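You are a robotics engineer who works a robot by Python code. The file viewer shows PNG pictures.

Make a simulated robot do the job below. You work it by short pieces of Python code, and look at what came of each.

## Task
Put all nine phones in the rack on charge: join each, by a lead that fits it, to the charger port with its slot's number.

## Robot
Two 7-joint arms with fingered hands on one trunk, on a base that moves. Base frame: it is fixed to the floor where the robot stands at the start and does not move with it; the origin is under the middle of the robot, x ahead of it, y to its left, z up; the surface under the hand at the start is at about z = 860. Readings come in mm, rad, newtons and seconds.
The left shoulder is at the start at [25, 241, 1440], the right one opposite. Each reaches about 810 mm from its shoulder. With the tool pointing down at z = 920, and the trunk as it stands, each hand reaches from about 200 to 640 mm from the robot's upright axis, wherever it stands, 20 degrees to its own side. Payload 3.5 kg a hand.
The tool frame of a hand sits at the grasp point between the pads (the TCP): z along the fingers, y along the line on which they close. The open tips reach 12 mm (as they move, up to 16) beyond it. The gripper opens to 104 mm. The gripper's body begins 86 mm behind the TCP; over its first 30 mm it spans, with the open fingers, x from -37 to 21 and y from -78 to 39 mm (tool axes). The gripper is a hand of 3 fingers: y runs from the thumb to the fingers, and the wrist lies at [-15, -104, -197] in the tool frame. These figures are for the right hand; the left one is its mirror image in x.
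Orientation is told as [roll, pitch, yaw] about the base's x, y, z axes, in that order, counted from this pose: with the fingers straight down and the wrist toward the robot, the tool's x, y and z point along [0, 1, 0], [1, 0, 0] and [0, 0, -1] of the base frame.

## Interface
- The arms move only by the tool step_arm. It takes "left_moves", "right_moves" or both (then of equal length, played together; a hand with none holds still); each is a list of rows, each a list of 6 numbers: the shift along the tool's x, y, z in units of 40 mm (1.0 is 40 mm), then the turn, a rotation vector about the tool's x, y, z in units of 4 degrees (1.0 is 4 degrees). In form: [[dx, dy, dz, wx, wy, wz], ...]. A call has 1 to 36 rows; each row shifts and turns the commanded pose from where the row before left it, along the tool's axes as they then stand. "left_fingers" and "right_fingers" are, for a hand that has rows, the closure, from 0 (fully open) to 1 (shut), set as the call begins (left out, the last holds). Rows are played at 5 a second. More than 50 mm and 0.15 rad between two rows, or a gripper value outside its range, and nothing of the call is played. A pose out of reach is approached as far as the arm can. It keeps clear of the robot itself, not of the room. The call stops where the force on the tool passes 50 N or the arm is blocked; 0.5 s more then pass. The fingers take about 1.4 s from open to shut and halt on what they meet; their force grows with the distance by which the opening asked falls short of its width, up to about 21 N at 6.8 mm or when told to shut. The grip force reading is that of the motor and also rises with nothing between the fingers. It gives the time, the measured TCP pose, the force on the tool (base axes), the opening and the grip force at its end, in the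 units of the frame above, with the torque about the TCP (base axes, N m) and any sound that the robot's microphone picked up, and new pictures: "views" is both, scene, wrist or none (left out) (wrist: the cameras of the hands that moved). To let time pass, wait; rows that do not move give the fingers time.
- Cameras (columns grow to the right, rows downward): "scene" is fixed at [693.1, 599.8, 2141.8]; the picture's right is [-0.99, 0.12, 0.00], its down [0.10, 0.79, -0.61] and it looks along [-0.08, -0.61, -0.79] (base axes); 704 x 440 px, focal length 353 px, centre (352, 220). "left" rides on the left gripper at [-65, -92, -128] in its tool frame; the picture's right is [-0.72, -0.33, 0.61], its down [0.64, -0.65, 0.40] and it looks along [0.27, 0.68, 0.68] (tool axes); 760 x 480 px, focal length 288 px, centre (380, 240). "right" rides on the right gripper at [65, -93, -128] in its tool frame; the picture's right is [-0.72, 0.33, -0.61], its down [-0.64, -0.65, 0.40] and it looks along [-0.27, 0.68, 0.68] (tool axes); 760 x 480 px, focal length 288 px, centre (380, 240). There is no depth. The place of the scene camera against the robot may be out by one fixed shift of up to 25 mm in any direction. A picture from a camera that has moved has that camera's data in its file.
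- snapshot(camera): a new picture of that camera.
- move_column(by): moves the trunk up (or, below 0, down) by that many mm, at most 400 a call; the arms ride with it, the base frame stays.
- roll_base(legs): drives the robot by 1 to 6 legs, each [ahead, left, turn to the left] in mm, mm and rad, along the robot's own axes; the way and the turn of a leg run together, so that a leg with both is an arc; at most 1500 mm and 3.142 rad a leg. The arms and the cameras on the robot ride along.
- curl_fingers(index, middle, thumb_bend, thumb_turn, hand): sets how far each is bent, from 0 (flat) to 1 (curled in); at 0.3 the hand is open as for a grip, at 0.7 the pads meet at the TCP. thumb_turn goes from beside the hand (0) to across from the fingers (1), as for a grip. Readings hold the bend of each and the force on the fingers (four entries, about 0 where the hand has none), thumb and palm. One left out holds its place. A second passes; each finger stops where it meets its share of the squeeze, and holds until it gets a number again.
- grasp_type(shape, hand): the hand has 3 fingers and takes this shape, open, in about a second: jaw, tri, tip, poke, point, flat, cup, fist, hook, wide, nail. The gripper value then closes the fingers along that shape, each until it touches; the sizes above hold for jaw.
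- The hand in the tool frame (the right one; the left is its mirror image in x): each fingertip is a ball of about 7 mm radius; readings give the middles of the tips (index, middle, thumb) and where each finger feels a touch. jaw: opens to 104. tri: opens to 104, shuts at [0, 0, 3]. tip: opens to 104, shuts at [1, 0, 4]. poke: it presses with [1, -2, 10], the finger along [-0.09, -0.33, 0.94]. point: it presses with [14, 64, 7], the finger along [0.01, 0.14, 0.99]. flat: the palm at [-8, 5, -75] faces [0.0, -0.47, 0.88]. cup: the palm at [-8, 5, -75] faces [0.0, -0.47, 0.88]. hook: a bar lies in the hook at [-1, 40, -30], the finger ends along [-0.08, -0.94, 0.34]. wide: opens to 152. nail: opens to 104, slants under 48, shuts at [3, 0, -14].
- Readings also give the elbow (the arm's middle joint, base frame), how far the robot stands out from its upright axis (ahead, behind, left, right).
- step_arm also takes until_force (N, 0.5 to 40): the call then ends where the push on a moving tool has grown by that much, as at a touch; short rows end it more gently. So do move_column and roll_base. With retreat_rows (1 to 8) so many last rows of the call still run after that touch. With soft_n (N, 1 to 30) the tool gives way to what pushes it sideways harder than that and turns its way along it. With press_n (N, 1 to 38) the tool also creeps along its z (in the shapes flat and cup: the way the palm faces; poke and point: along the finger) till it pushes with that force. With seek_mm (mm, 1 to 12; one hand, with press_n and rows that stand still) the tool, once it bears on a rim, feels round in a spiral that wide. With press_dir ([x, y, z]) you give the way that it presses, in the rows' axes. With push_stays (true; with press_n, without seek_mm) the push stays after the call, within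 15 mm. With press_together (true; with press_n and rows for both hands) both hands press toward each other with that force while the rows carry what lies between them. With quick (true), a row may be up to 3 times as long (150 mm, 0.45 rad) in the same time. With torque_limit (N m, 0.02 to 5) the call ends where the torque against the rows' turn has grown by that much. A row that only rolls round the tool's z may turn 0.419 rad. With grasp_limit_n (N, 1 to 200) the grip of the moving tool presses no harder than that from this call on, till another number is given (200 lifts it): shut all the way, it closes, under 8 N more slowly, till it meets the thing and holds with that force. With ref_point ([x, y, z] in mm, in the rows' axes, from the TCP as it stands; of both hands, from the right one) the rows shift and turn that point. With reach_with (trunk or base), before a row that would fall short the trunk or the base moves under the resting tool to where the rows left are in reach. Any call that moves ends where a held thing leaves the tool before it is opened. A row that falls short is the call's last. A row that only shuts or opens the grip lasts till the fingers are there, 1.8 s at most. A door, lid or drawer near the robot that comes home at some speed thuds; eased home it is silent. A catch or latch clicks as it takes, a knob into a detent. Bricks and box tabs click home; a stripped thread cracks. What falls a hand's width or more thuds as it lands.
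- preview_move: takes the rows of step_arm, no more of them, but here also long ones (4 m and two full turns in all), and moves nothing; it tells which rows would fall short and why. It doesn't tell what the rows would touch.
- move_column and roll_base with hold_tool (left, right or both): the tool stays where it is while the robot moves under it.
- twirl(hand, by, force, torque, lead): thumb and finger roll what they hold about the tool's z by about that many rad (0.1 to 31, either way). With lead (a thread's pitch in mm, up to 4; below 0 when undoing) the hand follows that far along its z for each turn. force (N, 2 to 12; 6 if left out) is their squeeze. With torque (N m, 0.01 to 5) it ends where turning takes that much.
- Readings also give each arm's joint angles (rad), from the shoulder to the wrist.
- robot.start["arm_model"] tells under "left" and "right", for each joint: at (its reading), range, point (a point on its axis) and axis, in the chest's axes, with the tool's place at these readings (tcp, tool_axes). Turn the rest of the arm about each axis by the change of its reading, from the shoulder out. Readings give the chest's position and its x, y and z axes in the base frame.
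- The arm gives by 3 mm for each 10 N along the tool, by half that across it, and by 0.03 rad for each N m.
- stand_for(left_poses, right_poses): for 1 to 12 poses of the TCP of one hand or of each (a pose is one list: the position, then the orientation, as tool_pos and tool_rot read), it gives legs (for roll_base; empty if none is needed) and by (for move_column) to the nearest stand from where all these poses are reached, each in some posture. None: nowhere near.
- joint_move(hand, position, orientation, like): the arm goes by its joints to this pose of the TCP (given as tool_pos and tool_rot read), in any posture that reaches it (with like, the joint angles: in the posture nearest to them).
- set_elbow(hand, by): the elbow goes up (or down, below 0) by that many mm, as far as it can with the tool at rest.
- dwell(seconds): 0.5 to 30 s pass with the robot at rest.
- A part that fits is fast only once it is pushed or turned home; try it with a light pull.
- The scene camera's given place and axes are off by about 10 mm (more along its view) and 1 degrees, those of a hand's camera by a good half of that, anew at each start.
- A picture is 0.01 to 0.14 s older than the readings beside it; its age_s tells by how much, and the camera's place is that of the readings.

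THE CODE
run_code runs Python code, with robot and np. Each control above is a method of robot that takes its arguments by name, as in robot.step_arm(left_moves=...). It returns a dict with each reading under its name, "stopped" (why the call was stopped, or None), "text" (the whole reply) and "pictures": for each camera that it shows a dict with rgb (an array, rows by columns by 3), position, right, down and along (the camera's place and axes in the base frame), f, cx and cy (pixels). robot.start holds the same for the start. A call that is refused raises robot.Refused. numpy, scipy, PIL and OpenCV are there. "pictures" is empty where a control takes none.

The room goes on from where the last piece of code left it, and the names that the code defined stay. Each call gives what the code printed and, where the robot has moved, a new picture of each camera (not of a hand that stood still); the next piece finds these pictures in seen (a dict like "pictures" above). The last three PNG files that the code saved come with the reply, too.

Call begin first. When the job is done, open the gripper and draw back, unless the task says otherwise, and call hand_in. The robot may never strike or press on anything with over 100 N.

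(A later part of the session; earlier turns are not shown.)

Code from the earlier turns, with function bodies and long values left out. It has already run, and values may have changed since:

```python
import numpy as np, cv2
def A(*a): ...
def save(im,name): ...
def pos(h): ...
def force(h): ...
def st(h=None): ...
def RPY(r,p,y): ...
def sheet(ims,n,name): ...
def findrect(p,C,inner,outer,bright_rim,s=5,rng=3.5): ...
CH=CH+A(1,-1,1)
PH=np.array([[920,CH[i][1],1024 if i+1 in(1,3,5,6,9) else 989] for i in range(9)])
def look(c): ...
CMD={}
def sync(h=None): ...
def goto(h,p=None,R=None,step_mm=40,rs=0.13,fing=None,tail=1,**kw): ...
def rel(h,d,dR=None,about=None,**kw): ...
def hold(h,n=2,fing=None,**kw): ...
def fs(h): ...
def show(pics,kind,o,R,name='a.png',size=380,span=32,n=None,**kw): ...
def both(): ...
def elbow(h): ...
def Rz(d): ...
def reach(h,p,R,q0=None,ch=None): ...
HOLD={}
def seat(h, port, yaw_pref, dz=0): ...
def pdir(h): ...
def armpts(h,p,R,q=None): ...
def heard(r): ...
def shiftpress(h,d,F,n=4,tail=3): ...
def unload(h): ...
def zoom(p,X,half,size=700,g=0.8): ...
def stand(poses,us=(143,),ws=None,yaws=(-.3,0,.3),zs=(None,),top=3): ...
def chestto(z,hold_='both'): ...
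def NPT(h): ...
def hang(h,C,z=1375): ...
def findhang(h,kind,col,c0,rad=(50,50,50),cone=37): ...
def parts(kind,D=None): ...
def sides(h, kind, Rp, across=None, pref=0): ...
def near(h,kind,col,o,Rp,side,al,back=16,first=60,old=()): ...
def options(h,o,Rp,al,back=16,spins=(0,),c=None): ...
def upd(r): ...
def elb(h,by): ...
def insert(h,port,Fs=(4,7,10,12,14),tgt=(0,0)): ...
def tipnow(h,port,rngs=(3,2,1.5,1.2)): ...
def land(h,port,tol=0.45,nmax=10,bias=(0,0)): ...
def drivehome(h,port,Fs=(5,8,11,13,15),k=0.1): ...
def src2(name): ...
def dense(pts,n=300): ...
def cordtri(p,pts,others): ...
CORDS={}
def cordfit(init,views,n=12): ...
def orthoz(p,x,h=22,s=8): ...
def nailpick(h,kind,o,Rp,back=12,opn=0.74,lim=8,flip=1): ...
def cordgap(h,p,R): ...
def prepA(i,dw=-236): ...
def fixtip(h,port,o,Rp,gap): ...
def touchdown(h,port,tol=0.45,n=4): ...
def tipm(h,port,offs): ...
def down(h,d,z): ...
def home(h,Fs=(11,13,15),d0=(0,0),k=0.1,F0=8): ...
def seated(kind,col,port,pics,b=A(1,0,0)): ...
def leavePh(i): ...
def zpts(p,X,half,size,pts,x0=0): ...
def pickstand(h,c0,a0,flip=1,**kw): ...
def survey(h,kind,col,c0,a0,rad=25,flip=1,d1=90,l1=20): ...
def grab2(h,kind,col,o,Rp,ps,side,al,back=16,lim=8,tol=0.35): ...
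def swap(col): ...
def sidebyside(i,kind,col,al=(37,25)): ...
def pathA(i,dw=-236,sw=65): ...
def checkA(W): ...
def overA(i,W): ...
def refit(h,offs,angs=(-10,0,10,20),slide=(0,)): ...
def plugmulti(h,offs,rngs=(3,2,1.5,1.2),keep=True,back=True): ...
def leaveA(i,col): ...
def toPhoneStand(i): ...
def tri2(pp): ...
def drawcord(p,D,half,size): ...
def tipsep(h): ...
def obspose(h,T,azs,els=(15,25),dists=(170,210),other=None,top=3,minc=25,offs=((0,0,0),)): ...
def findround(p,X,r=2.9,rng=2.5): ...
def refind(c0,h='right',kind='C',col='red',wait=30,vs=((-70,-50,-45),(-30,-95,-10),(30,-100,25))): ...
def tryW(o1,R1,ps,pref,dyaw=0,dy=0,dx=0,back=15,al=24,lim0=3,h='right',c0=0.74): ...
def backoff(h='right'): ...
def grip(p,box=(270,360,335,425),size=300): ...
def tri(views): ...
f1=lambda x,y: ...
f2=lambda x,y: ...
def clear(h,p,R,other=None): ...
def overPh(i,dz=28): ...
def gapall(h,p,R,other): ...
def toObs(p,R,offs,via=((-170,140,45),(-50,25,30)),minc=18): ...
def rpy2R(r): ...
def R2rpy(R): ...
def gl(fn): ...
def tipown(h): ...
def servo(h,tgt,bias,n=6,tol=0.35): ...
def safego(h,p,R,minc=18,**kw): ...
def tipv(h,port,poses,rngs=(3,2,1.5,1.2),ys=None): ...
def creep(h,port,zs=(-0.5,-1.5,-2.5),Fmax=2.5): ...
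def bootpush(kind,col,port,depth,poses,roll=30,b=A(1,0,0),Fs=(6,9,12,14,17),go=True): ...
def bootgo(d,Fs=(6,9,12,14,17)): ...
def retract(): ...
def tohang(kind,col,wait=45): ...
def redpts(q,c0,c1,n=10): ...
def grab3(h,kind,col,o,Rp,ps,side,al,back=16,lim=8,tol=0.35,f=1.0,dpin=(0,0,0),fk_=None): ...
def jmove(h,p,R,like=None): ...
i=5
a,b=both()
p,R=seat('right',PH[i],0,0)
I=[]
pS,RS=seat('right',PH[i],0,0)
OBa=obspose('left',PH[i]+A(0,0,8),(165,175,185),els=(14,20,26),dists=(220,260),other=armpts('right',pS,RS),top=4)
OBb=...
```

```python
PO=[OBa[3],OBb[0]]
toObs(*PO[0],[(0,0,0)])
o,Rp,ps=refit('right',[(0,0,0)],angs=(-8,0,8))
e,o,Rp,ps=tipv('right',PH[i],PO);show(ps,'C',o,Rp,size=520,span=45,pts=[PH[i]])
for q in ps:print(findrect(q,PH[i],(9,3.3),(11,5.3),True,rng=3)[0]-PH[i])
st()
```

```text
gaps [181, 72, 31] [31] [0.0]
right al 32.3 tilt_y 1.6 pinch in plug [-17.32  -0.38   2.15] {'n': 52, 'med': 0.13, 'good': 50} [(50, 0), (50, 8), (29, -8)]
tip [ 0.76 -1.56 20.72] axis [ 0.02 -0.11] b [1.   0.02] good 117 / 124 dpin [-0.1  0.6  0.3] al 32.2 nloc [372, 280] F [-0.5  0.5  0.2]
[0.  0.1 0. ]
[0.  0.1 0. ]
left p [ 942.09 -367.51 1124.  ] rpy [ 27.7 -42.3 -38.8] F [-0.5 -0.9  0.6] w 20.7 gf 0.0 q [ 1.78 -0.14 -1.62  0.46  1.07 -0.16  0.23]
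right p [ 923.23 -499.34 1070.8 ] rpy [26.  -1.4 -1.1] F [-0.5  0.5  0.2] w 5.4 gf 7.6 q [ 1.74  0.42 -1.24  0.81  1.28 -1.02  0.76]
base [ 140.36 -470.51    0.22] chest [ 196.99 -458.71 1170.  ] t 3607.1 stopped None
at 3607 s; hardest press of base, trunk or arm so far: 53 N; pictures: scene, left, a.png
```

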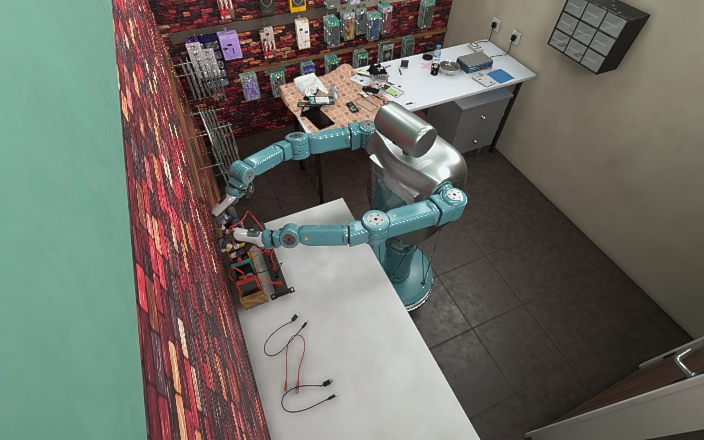

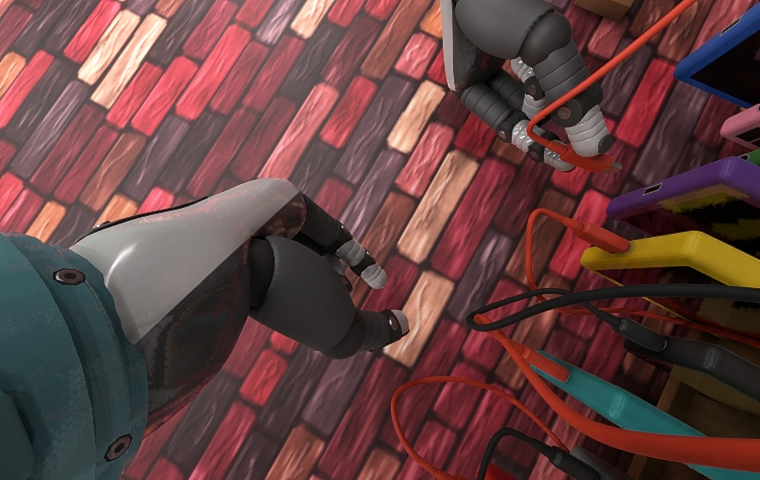

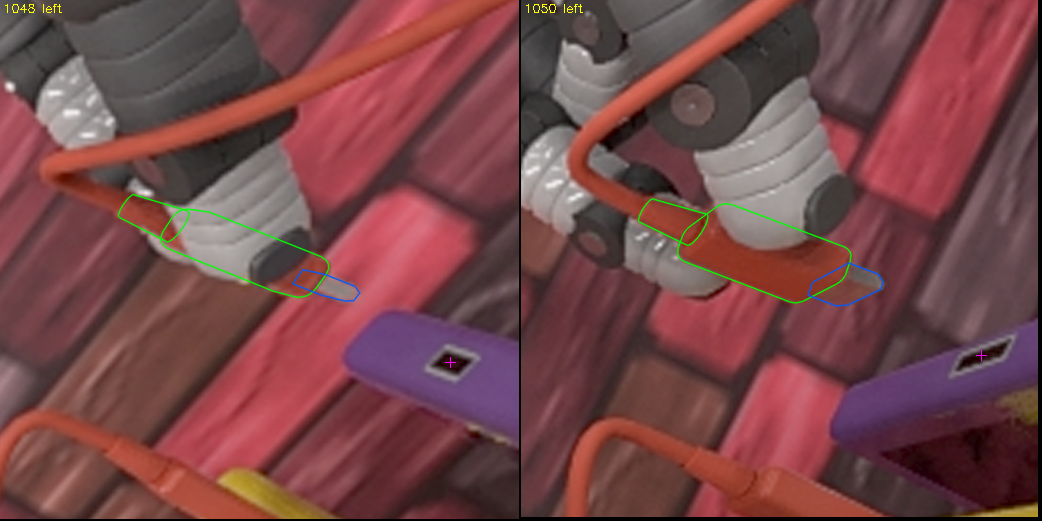

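```python
port=PH[i]+A(0,0.1,0)
fixtip('right',port,o,Rp,3.0)
e,o,Rp,ps=tipv('right',port,PO)
if abs(Rp[:2,0]).max()>0.03 or abs(Rp[1,1])>0.04:fixtip('right',port,o,Rp,2.5)
servo('right',port+A(0,0,1.2),A(0,0,0))
e,o,Rp,ps=tipv('right',port,PO);show(ps,'C',o,Rp,size=520,span=24,pts=[port])
```

```text
tip [-1.06 -1.57  2.86] axis [ 0.01 -0.  ] b [ 1.   -0.01] good 123 / 148 dpin [ 0.4 -1.1 -0.1] al 32.5 nloc [298, 377] F [ 0.4 -0.3  0.6]
  servo [-0.91 -1.25  1.82] [ 0.4 -0.3  0.6]
  servo [-0.57 -0.24  0.82] [ 0.5 -0.3 -0.2]
  servo [-0.24  0.65 -0.07] [ 0.7  0.4 -0.4]
  servo [ 0.25 -0.82  0.91] [ 0.1 -0.6 -0.2]
  servo [0.5  0.35 0.07] [-0.3 -0.2 -0.1]
  servo [ 0.16 -0.84 -0.71] [ 1.2 -0.3  1.1]
tip [0.48 0.09 0.82] axis [-0.01  0.05] b [ 1. -0.] good 141 / 158 dpin [-0.1  0.7 -0.2] al 29.6 nloc [370, 293] F [0.  0.  0.1]
at 3619 s; hardest press of base, trunk or arm so far: 53 N; pictures: scene, right, a.png
```

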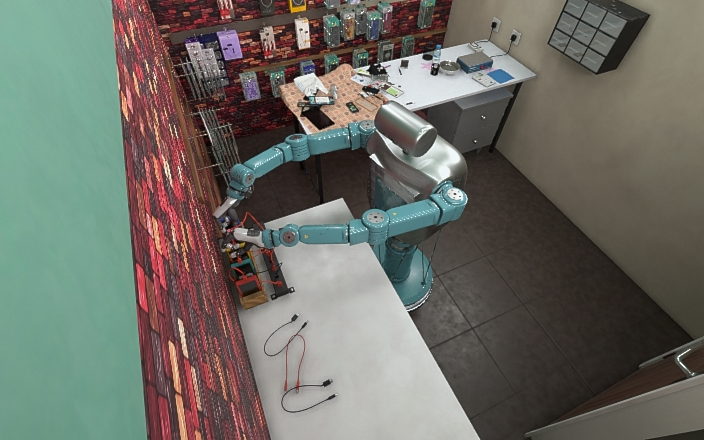

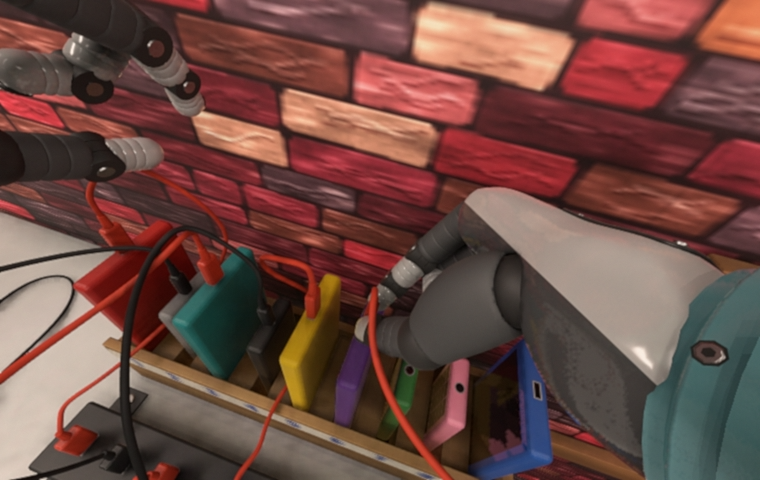

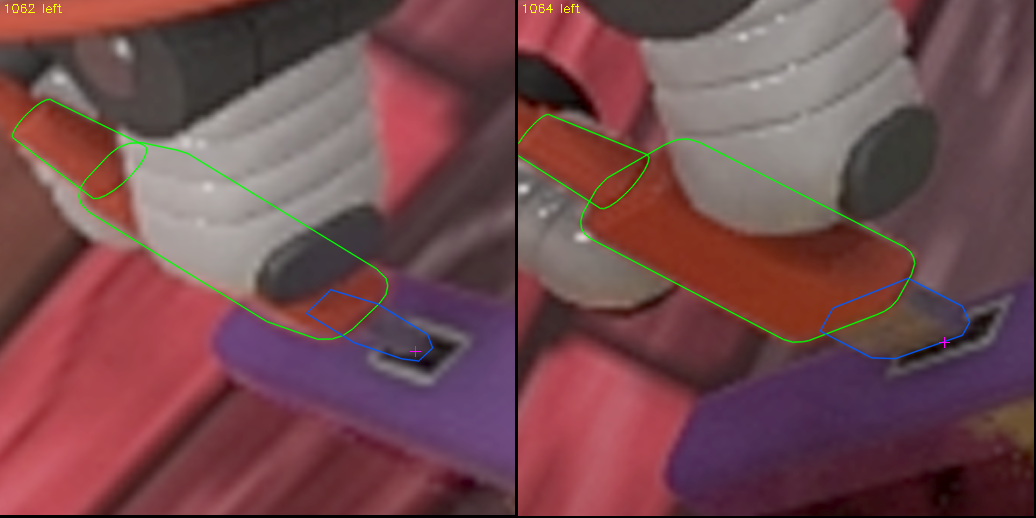

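```python
creep('right',port,zs=(-0.4,-1.4))
hold('right',3,press_n=2.5,press_dir=pdir('right'));upd(robot.dwell(seconds=2))
o,Rp,ps=refit('right',[(0,0,0)],angs=(-8,0,8));e,o,Rp,ps=tipv('right',port,PO);show(ps,'C',o,Rp,size=520,span=24,pts=[port])
print(findrect(ps[1],PH[i],(9,3.3),(11,5.3),True,rng=4)[0]-PH[i])
```

```text
creep [-0.4   0.3   0.27] [ 0.5 -0.2  1.3]
  creep [-0.49  0.02 -0.54] [-0.1 -0.6  2.2]
right al 27.9 tilt_y -1.6 pinch in plug [-16.74  -0.84   2.35] {'n': 108, 'med': 0.12, 'good': 97} [(97, 0), (97, 8), (95, -8)]
tip [-0.15  0.48 -0.42] axis [-0.02  0.08] b [ 1.   -0.01] good 138 / 162 dpin [-0.2  0.4 -0. ] al 27.9 nloc [288, 371] F [ 1.  -0.6  1.7]
[-0.2  0.1  0. ]
at 3627 s; hardest press of base, trunk or arm so far: 53 N; pictures: scene, left, a.png
```

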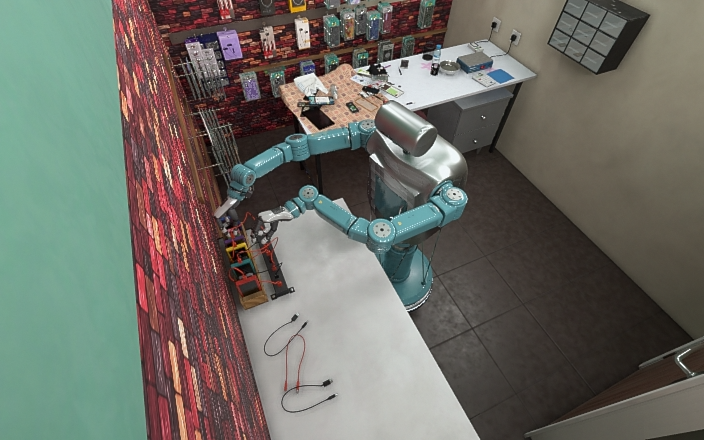

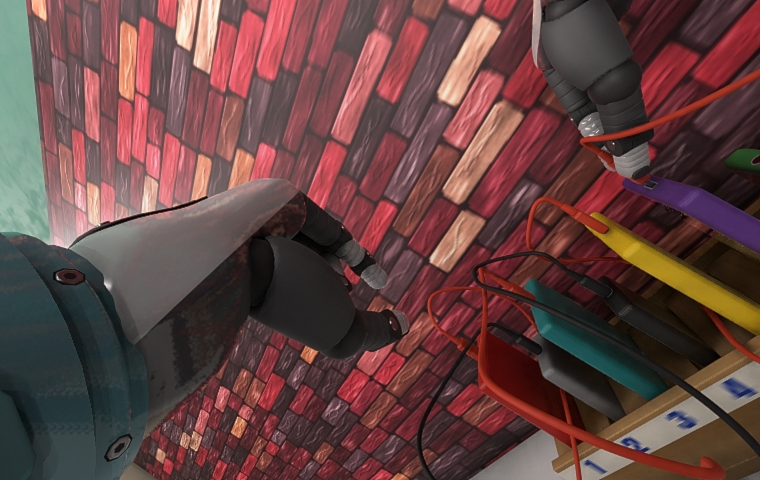

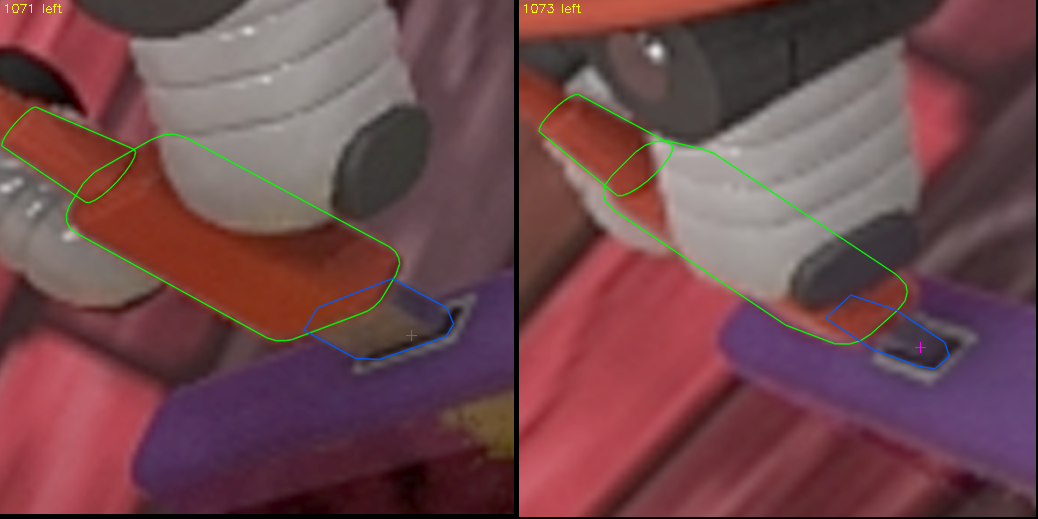

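```python
def lean(h,port,poses,F,d,F0=None,show_=True):
    sync(h) if F0 is None else None
    r=shiftpress(h,A(d[0],d[1],0),F,n=3,tail=3);print('push',F,force(h).round(1),pos(h).round(1));hd=heard(r)
    refit(h,[(0,0,0)],angs=(-7,0,7));e,o,Rp,ps=tipv(h,port,poses)
    if show_:show(ps,HOLD[h]['kind'],o,Rp,size=520,span=24,pts=[port])
    return e,o,Rp,ps,hd
r=shiftpress('right',A(-0.3,2.0,0),2.5,n=3,tail=2)
e,o,Rp,ps,hd=lean('right',port,PO,5,(0,0.3),F0=2.5)
```

```text
push 5 [-0.4 -0.9  4.4] [ 924.4 -499.6 1046.2]
right al 31.4 tilt_y 0.4 pinch in plug [-16.88  -0.51   1.7 ] {'n': 55, 'med': 0.15, 'good': 45} [(45, -7), (45, 7), (44, 0)]
tip [ 0.52  1.87 -1.39] axis [0.01 0.01] b [ 1.   -0.01] good 119 / 153 dpin [0.1 0.3 0.1] al 31.5 nloc [370, 301] F [-0.3 -1.1  4.4]
at 3633 s; hardest press of base, trunk or arm so far: 53 N; pictures: scene, left, a.png
```

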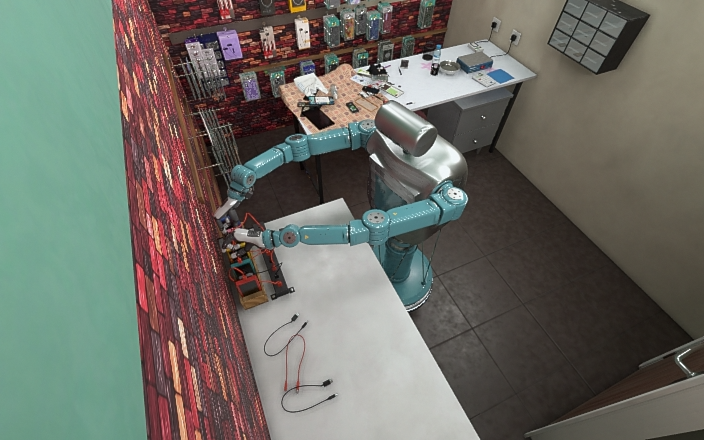

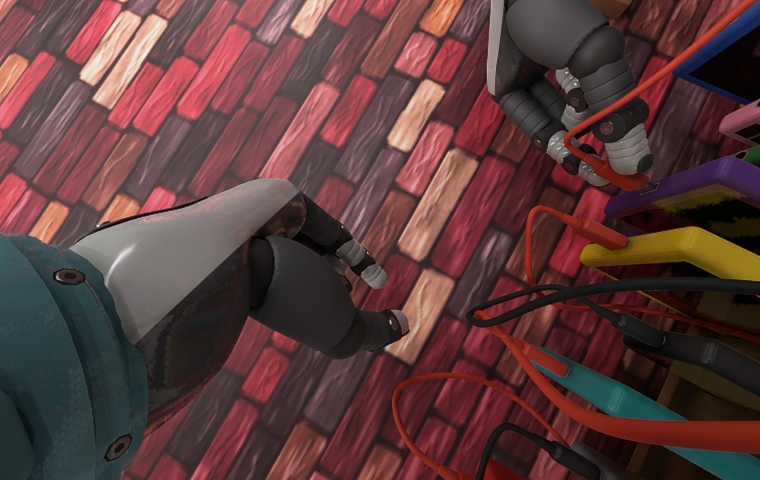

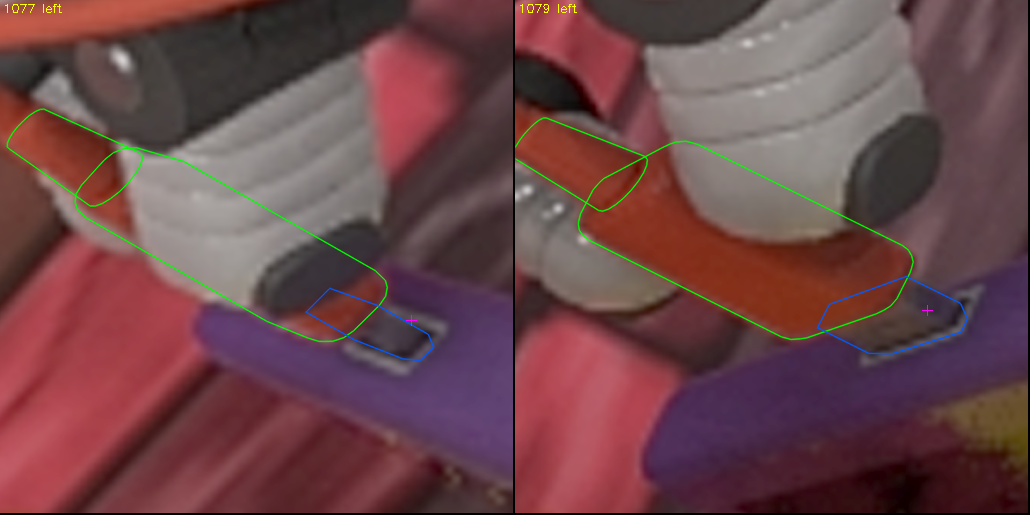

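```python
ok=home('right',Fs=(7,9),F0=5,d0=(0,0.7));fs('right')
refit('right',[(0,0,0)],angs=(-7,0,7),slide=(0,-2));e,o,Rp,ps=tipv('right',port,PO);show(ps,'C',o,Rp,size=520,span=24,pts=[port]);print(ok)
```

```text
push 7 F [ 0.4 -1.2  6.6] pos [ 923.1 -498.9 1045.5] None
push 9 F [-0.3 -1.1  8.7] pos [ 923.2 -499.3 1043.6] None
right w 5.6 gf 7.8 ff [9.2, 0.0, 0.0, 0.0, 8.5, 0.1] tips [[1.3, 7.4, 4.1], [-9.1, -3.0, -58.2], [1.0, -14.1, 3.2]] touch ['right_touch: [[1.1, 4.1, 3.2], -, [1.3, -8.3, 3.0]]'] F [-0.3 -1.1  8.7]
right al 31.0 tilt_y 1.2 pinch in plug [-15.42  -1.22   1.8 ] {'n': 94, 'med': 0.13, 'good': 79} [(79, -7), (78, 0), (78, 7), (77, -7), (77, 0), (77, 7)]
tip [-0.25  2.19 -2.79] axis [0.01 0.04] b [ 1.   -0.02] good 106 / 129 dpin [-0.1  0.2 -0. ] al 30.1 nloc [296, 366] F [-0.  -0.4  8.6]
False
at 3638 s; hardest press of base, trunk or arm so far: 53 N; pictures: scene, left, a.png
```

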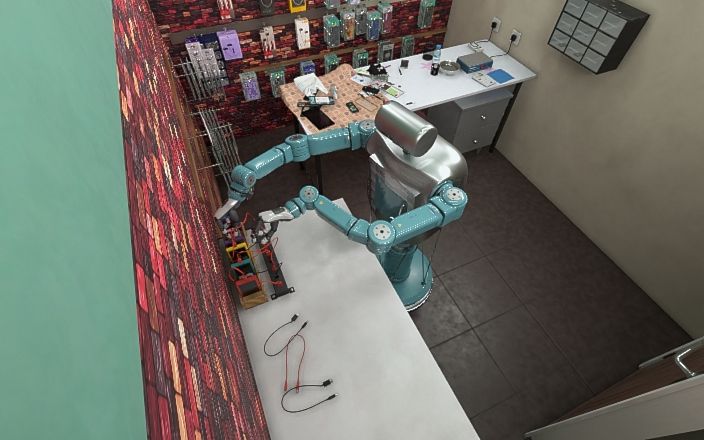

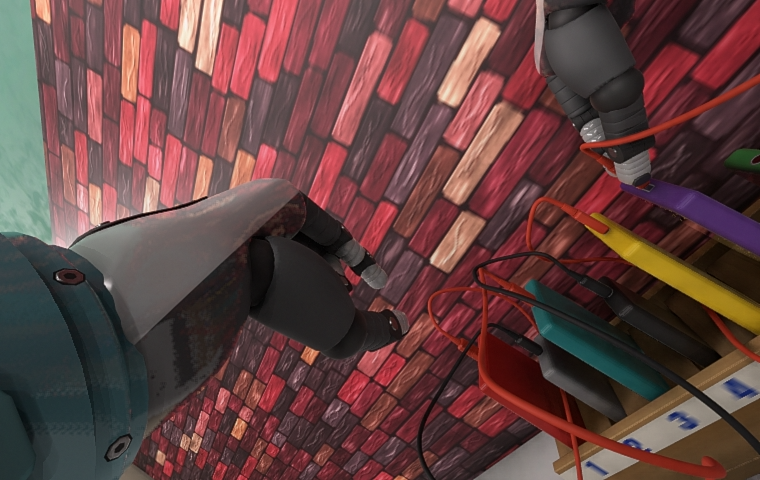

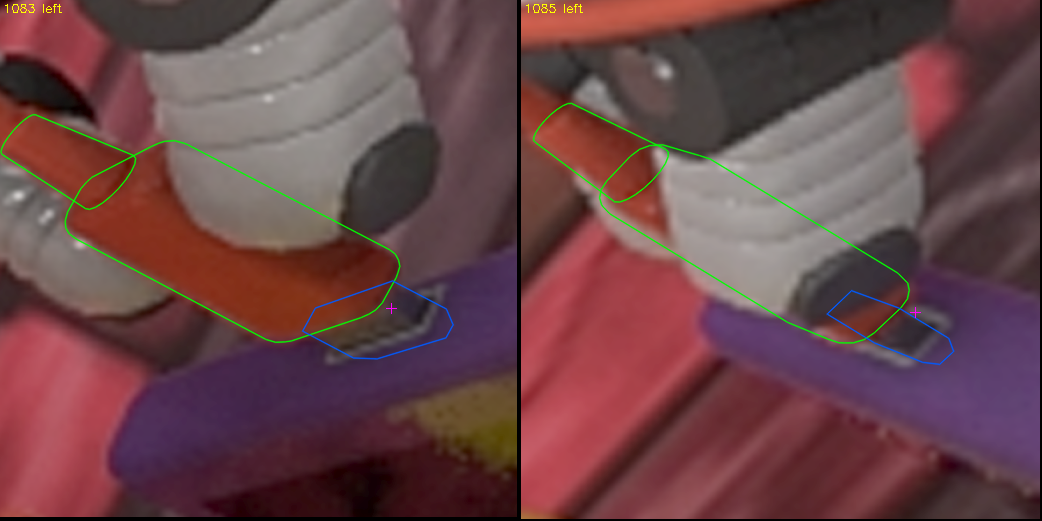

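```python
hold('right',3,1.0,grasp_limit_n=10,press_n=7,press_dir=pdir('right'));fs('right')
ok=home('right',Fs=(10,12,14),F0=8,d0=(0.2,1.1));fs('right');print(ok)
refit('right',[(0,0,0)],angs=(-5,0,5),slide=(0,-3));e,o,Rp,ps=tipv('right',port,PO);show(ps,'C',o,Rp,size=520,span=24,pts=[port])
```

```text
right w 5.9 gf 9.9 ff [11.4, 0.1, 0.1, 0.1, 11.2, 0.1] tips [[1.3, 7.4, 4.1], [-9.1, -3.0, -58.2], [1.5, -13.2, 3.2]] touch ['right_touch: [[1.1, 4.2, 3.0], -, [1.1, -8.3, 3.3]]'] F [ 0.7 -1.5  7.6]
push 10 F [ 0.2 -0.7 10.8] pos [ 923.2 -498.7 1044.9] None
SOUND ['heard: snap']
push 12 F [ 1.4 -0.5  9.2] pos [ 924.9 -499.4 1040.1] None
right w 6.0 gf 10.1 ff [11.7, 0.1, 0.0, 0.0, 11.6, 0.0] tips [[1.3, 7.4, 4.1], [-9.1, -3.0, -58.2], [1.5, -13.2, 3.2]] touch ['right_touch: [[0.7, 4.2, 3.8], -, [0.7, -7.5, 2.5]]'] F [ 0.6 -1.3  9. ]
True
right al 32.9 tilt_y 1.9 pinch in plug [-14.84  -0.31   1.16] {'n': 37, 'med': 0.17, 'good': 37} [(37, 0), (37, 0), (37, 5), (36, -5), (35, 5), (28, -5)]
tip [ 0.23  2.02 -6.68] axis [0.01 0.01] b [ 1.   -0.06] good 97 / 104 dpin [0.1 0.8 0.3] al 32.1 nloc [382, 300] F [0.1 0.8 7.6]
at 3646 s; hardest press of base, trunk or arm so far: 53 N; pictures: scene, right, left, a.png
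```

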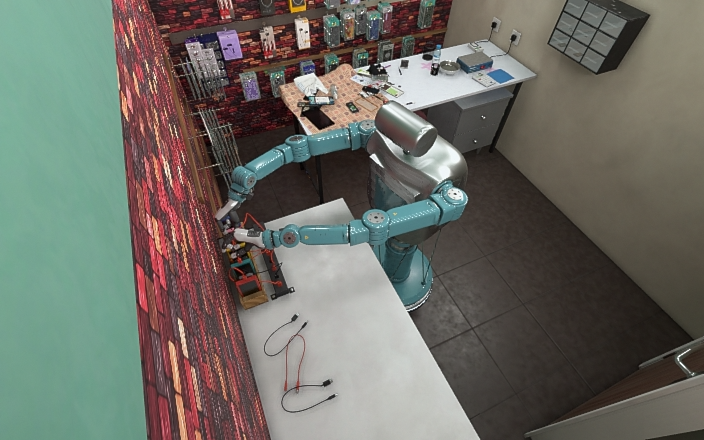

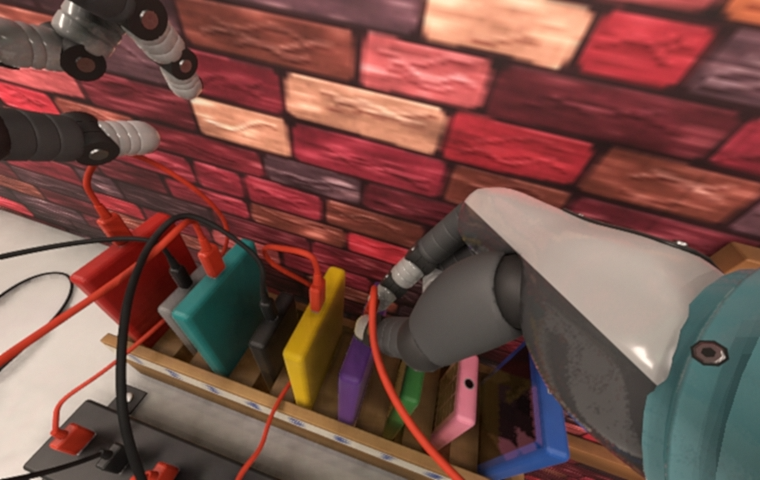

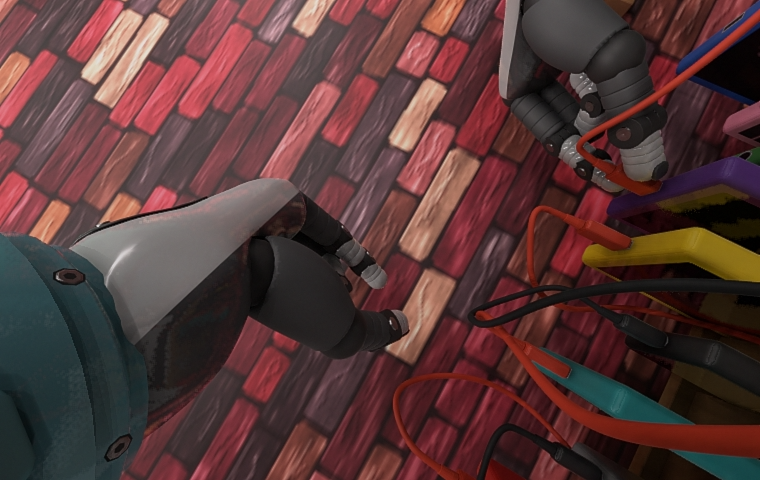

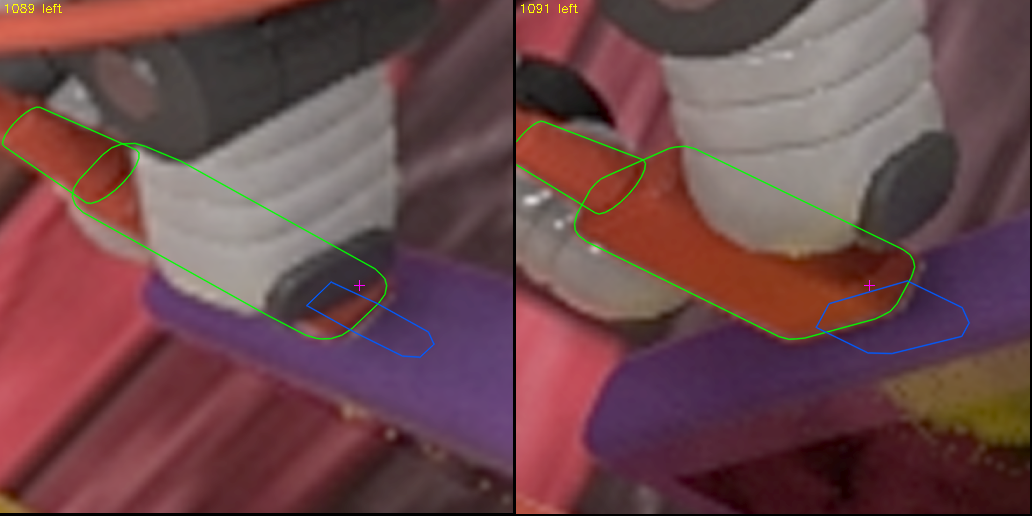

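```python
unload('right');hold('right',3,0.78);sync('right');I=[]
for d,s_ in (((0,-22,4),3),((0,-25,12),4),((0,-20,35),6)):
    print(round(clear('right',CMD['right'][0]+A(*d),CMD['right'][1])))
    r=rel('right',d,step_mm=s_,until_force=2,tail=2);I.append(cv2.resize(look('right')['rgb'],(570,360)))
    if r['stopped']:break
V=[look('left')];safego('left',*PO[0]);V+=[look('left'),look('right')]
o1=seated('C','red',PH[i],V);sheet(I,3,'b.png')
```

```text
5
17
22
seated [0.1  0.03 0.05] [ 0.01 -0.  ] {'n': 229, 'med': 0.15, 'good': 223}
at 3662 s; hardest press of base, trunk or arm so far: 53 N; pictures: scene, right, left, a.png, b.png
```

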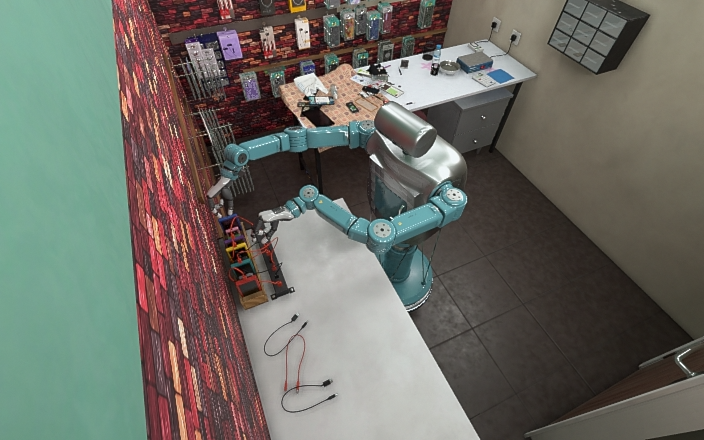

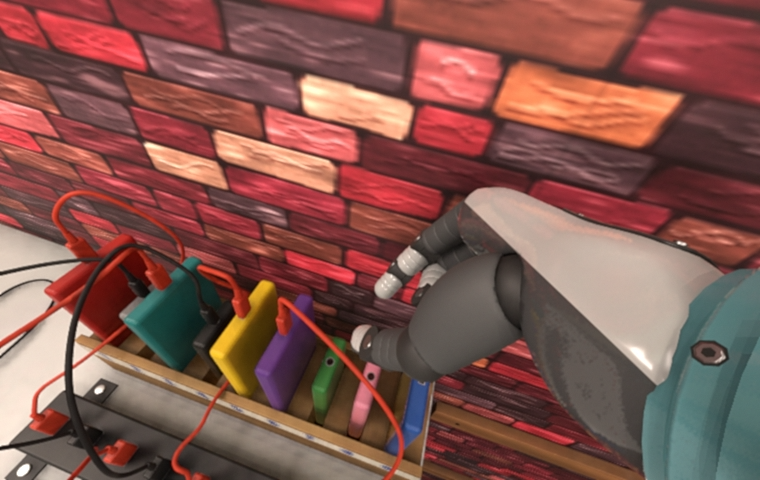

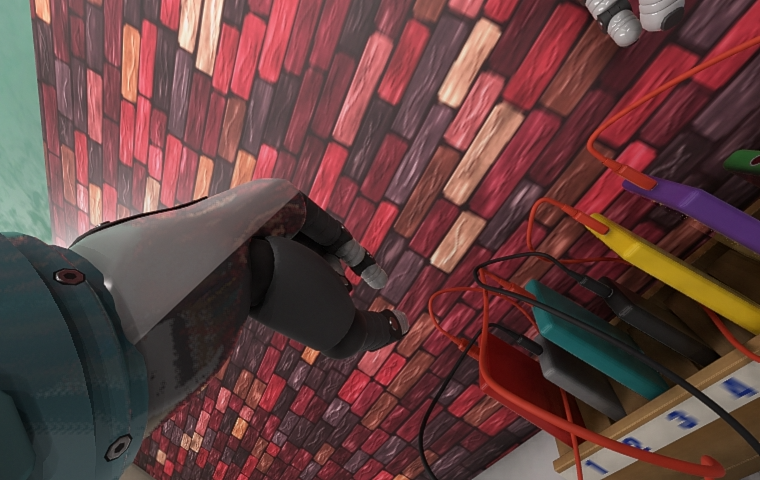

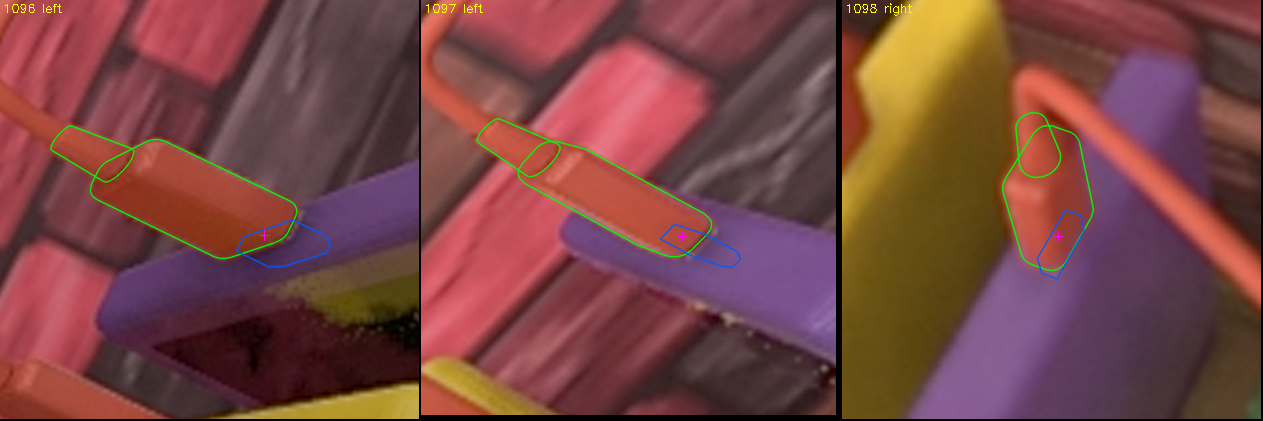

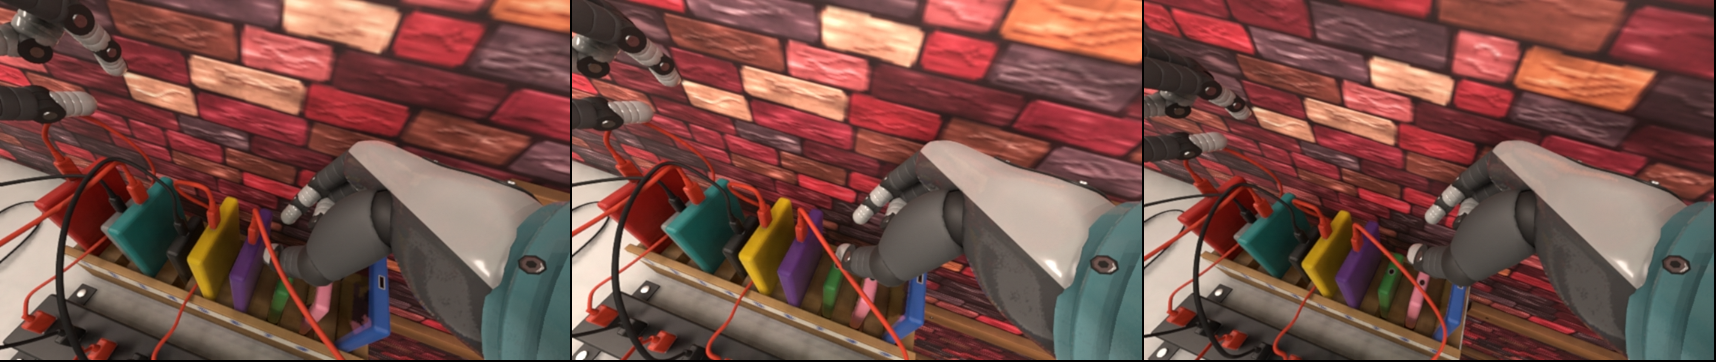

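```python
safego('right',CMD['right'][0]+A(-40,-20,45),CMD['right'][1],minc=12,tail=0)
safego('right',(770,-680,1120),RPY(25,0,10));q1=look('right')
safego('left',CMD['left'][0]+A(-80,20,25),CMD['left'][1],tail=0);safego('left',(690,-400,1100),RPY(-20,-35,-10));q2=look('left')
sheet([cv2.resize(q1['rgb'],(1330,840),interpolation=cv2.INTER_CUBIC)],1,'a.png');sheet([cv2.resize(q2['rgb'],(1330,840),interpolation=cv2.INTER_CUBIC)],1,'b.png');st()
```

```text
left p [ 688.82 -400.39 1099.7 ] rpy [-19.8 -34.8 -10. ] F [0.3 1.2 0.3] w 20.7 gf 0.0 q [ 1.44  0.49 -1.18  2.02  0.49 -0.98  1.22]
right p [ 770.55 -677.92 1121.8 ] rpy [25.  -0.1  9.6] F [0.3 0.2 0.1] w 24.2 gf 0.0 q [ 1.67  1.16 -1.06  1.6   1.58 -1.26  0.63]
base [ 140.36 -470.51    0.22] chest [ 198.39 -459.64 1172.  ] t 3671.0 stopped None
at 3671 s; hardest press of base, trunk or arm so far: 53 N; pictures: scene, right, left, a.png, b.png
```

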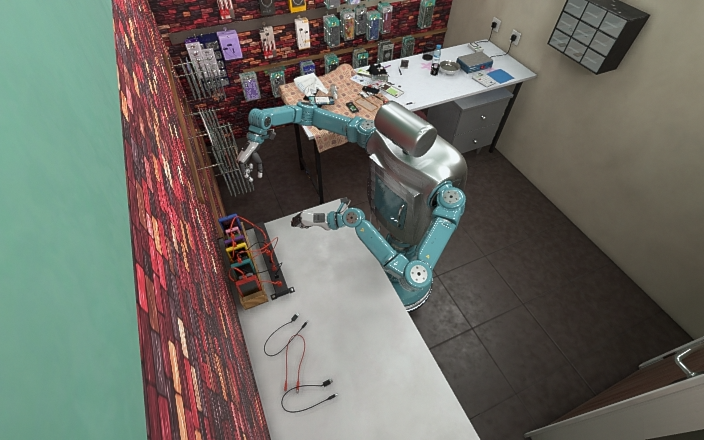

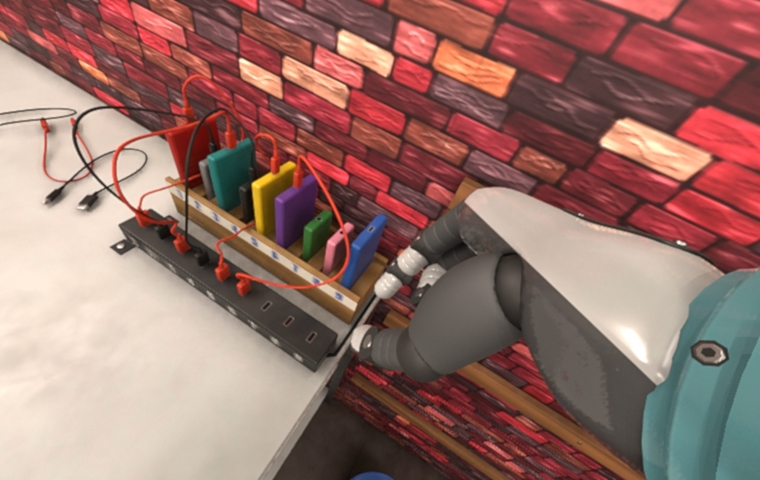

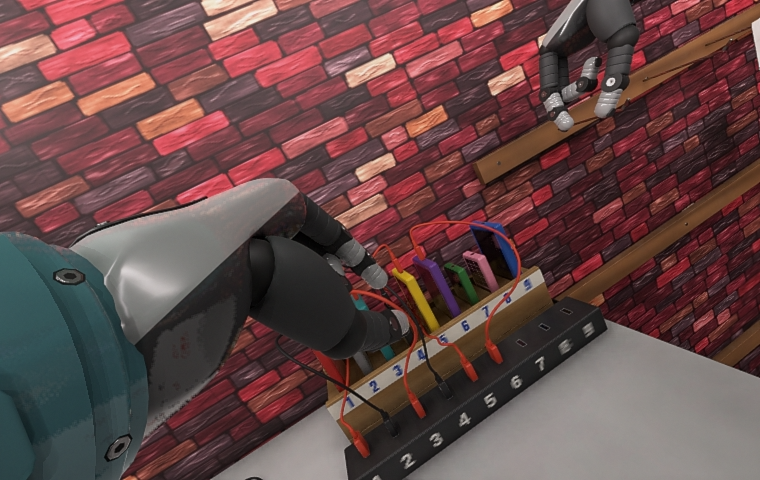

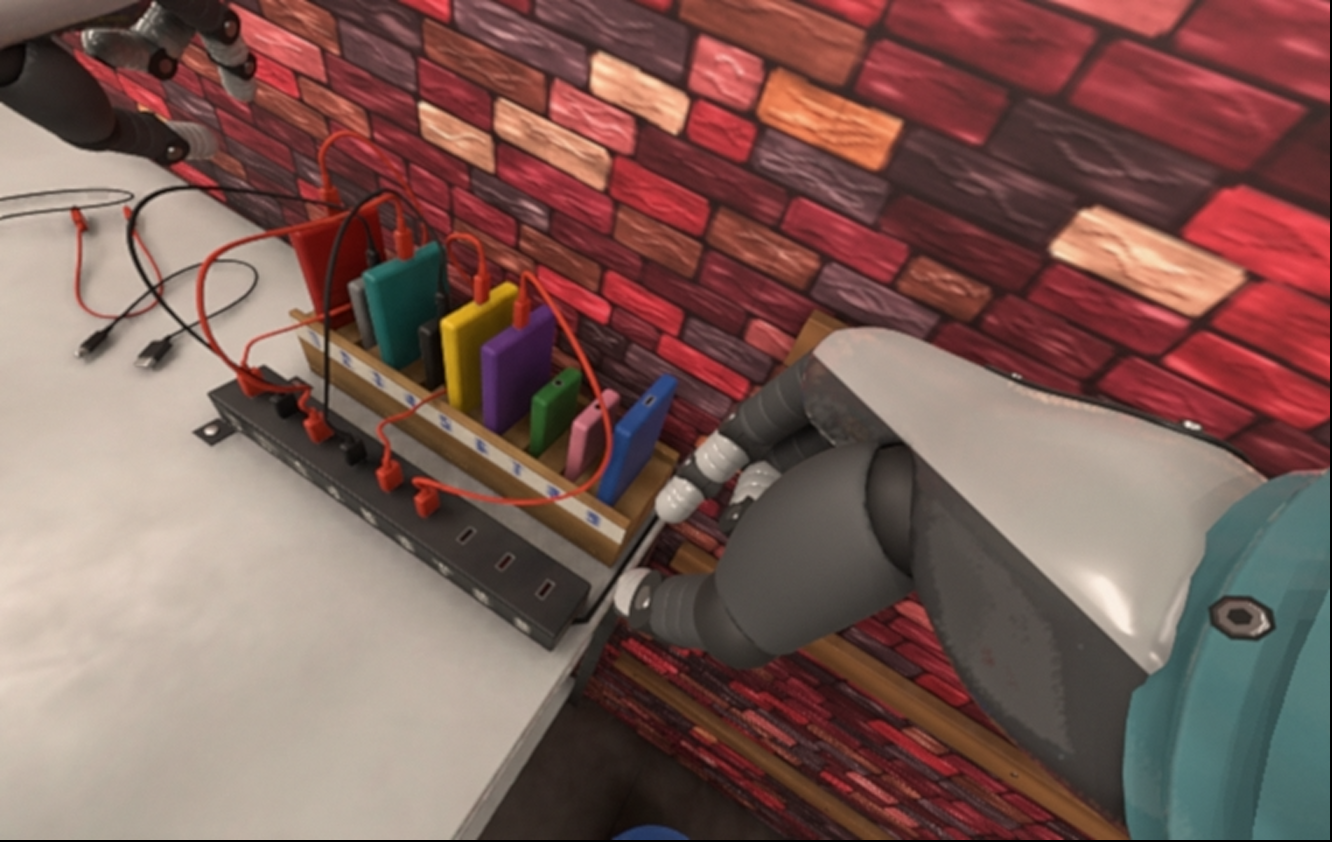

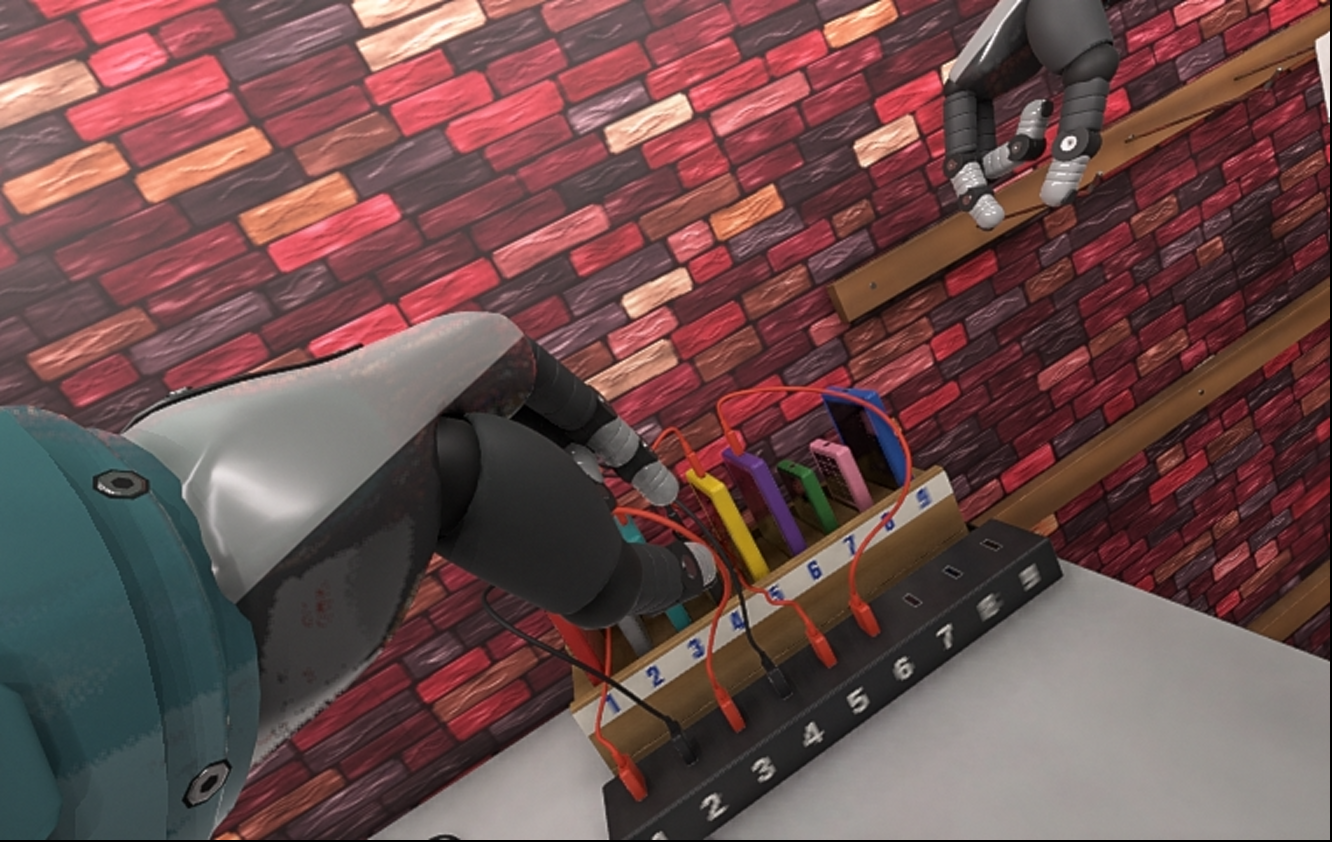

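```python
l1=np.array([(418,482),(450,493),(500,502),(550,498),(590,483),(609,450),(603,405),(583,360),(558,315),(535,278),(523,280)])/1.75
l2=np.array([(853,595),(855,565),(875,530),(900,500),(910,465),(897,425),(860,400),(800,389),(750,390),(722,402),(726,425)])/1.75
CORDS[6]=cordfit([CH[5]+A(0,0,33),(815,-510,960),(815,-560,985),(840,-590,1015),(875,-560,1050),(910,-510,1075),PH[5]+A(0,0,33)],[(q1,l1),(q2,l2)],14);print(CORDS[6].round())
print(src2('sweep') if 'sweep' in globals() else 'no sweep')
```

```text
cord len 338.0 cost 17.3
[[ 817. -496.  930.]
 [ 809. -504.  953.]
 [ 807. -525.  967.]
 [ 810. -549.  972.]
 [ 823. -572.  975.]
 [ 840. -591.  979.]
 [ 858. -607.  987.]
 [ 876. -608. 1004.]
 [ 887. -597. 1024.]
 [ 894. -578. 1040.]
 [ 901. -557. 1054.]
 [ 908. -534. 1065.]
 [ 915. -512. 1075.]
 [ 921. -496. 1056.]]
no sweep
at 3671 s; hardest press of base, trunk or arm so far: 53 N; pictures: none, as the robot has not moved
```

```python
safego('left',(600,-260,1100),RPY(-25,-25,10),step_mm=20)
Rr_=RPY(12,0,43);c=A(833,-583,977);hold('right',2,0.68);sync('right')
print(reach('right',c+A(0,0,-20),Rr_),round(clear('right',c+A(0,0,-20),Rr_)))
goto('right',c+A(-15,-25,90),Rr_,step_mm=15);goto('right',c+A(0,0,25),Rr_,step_mm=8,tail=3);b1=look('right')
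r=goto('right',c+A(0,0,-20),Rr_,step_mm=5,until_force=2,tail=2);b2=look('right')
sheet([zoom(b1,c,90,500),zoom(b2,c,90,500)],2,'a.png');fs('right')
```

```text
{'e': 0.0, 'mg': 0.9, 'j': 5, 'q': array([ 1.48,  0.72, -1.15,  1.1 ,  1.62, -1.11, -0.2 ]), 'el': array([ 542., -813., 1118.]), 'wr': array([ 795., -695., 1147.])} -3
right w 33.2 gf 0.0 ff [0.0, 0.0, 0.0, 0.1, 0.1, 0.0] tips [[0.1, 23.3, 3.5], [-9.4, -4.0, -45.9], [0.2, -25.2, 2.7]] touch [] F [ 0.  -0.2  0.4]
at 3681 s; hardest press of base, trunk or arm so far: 53 N; pictures: scene, right, left, a.png
```

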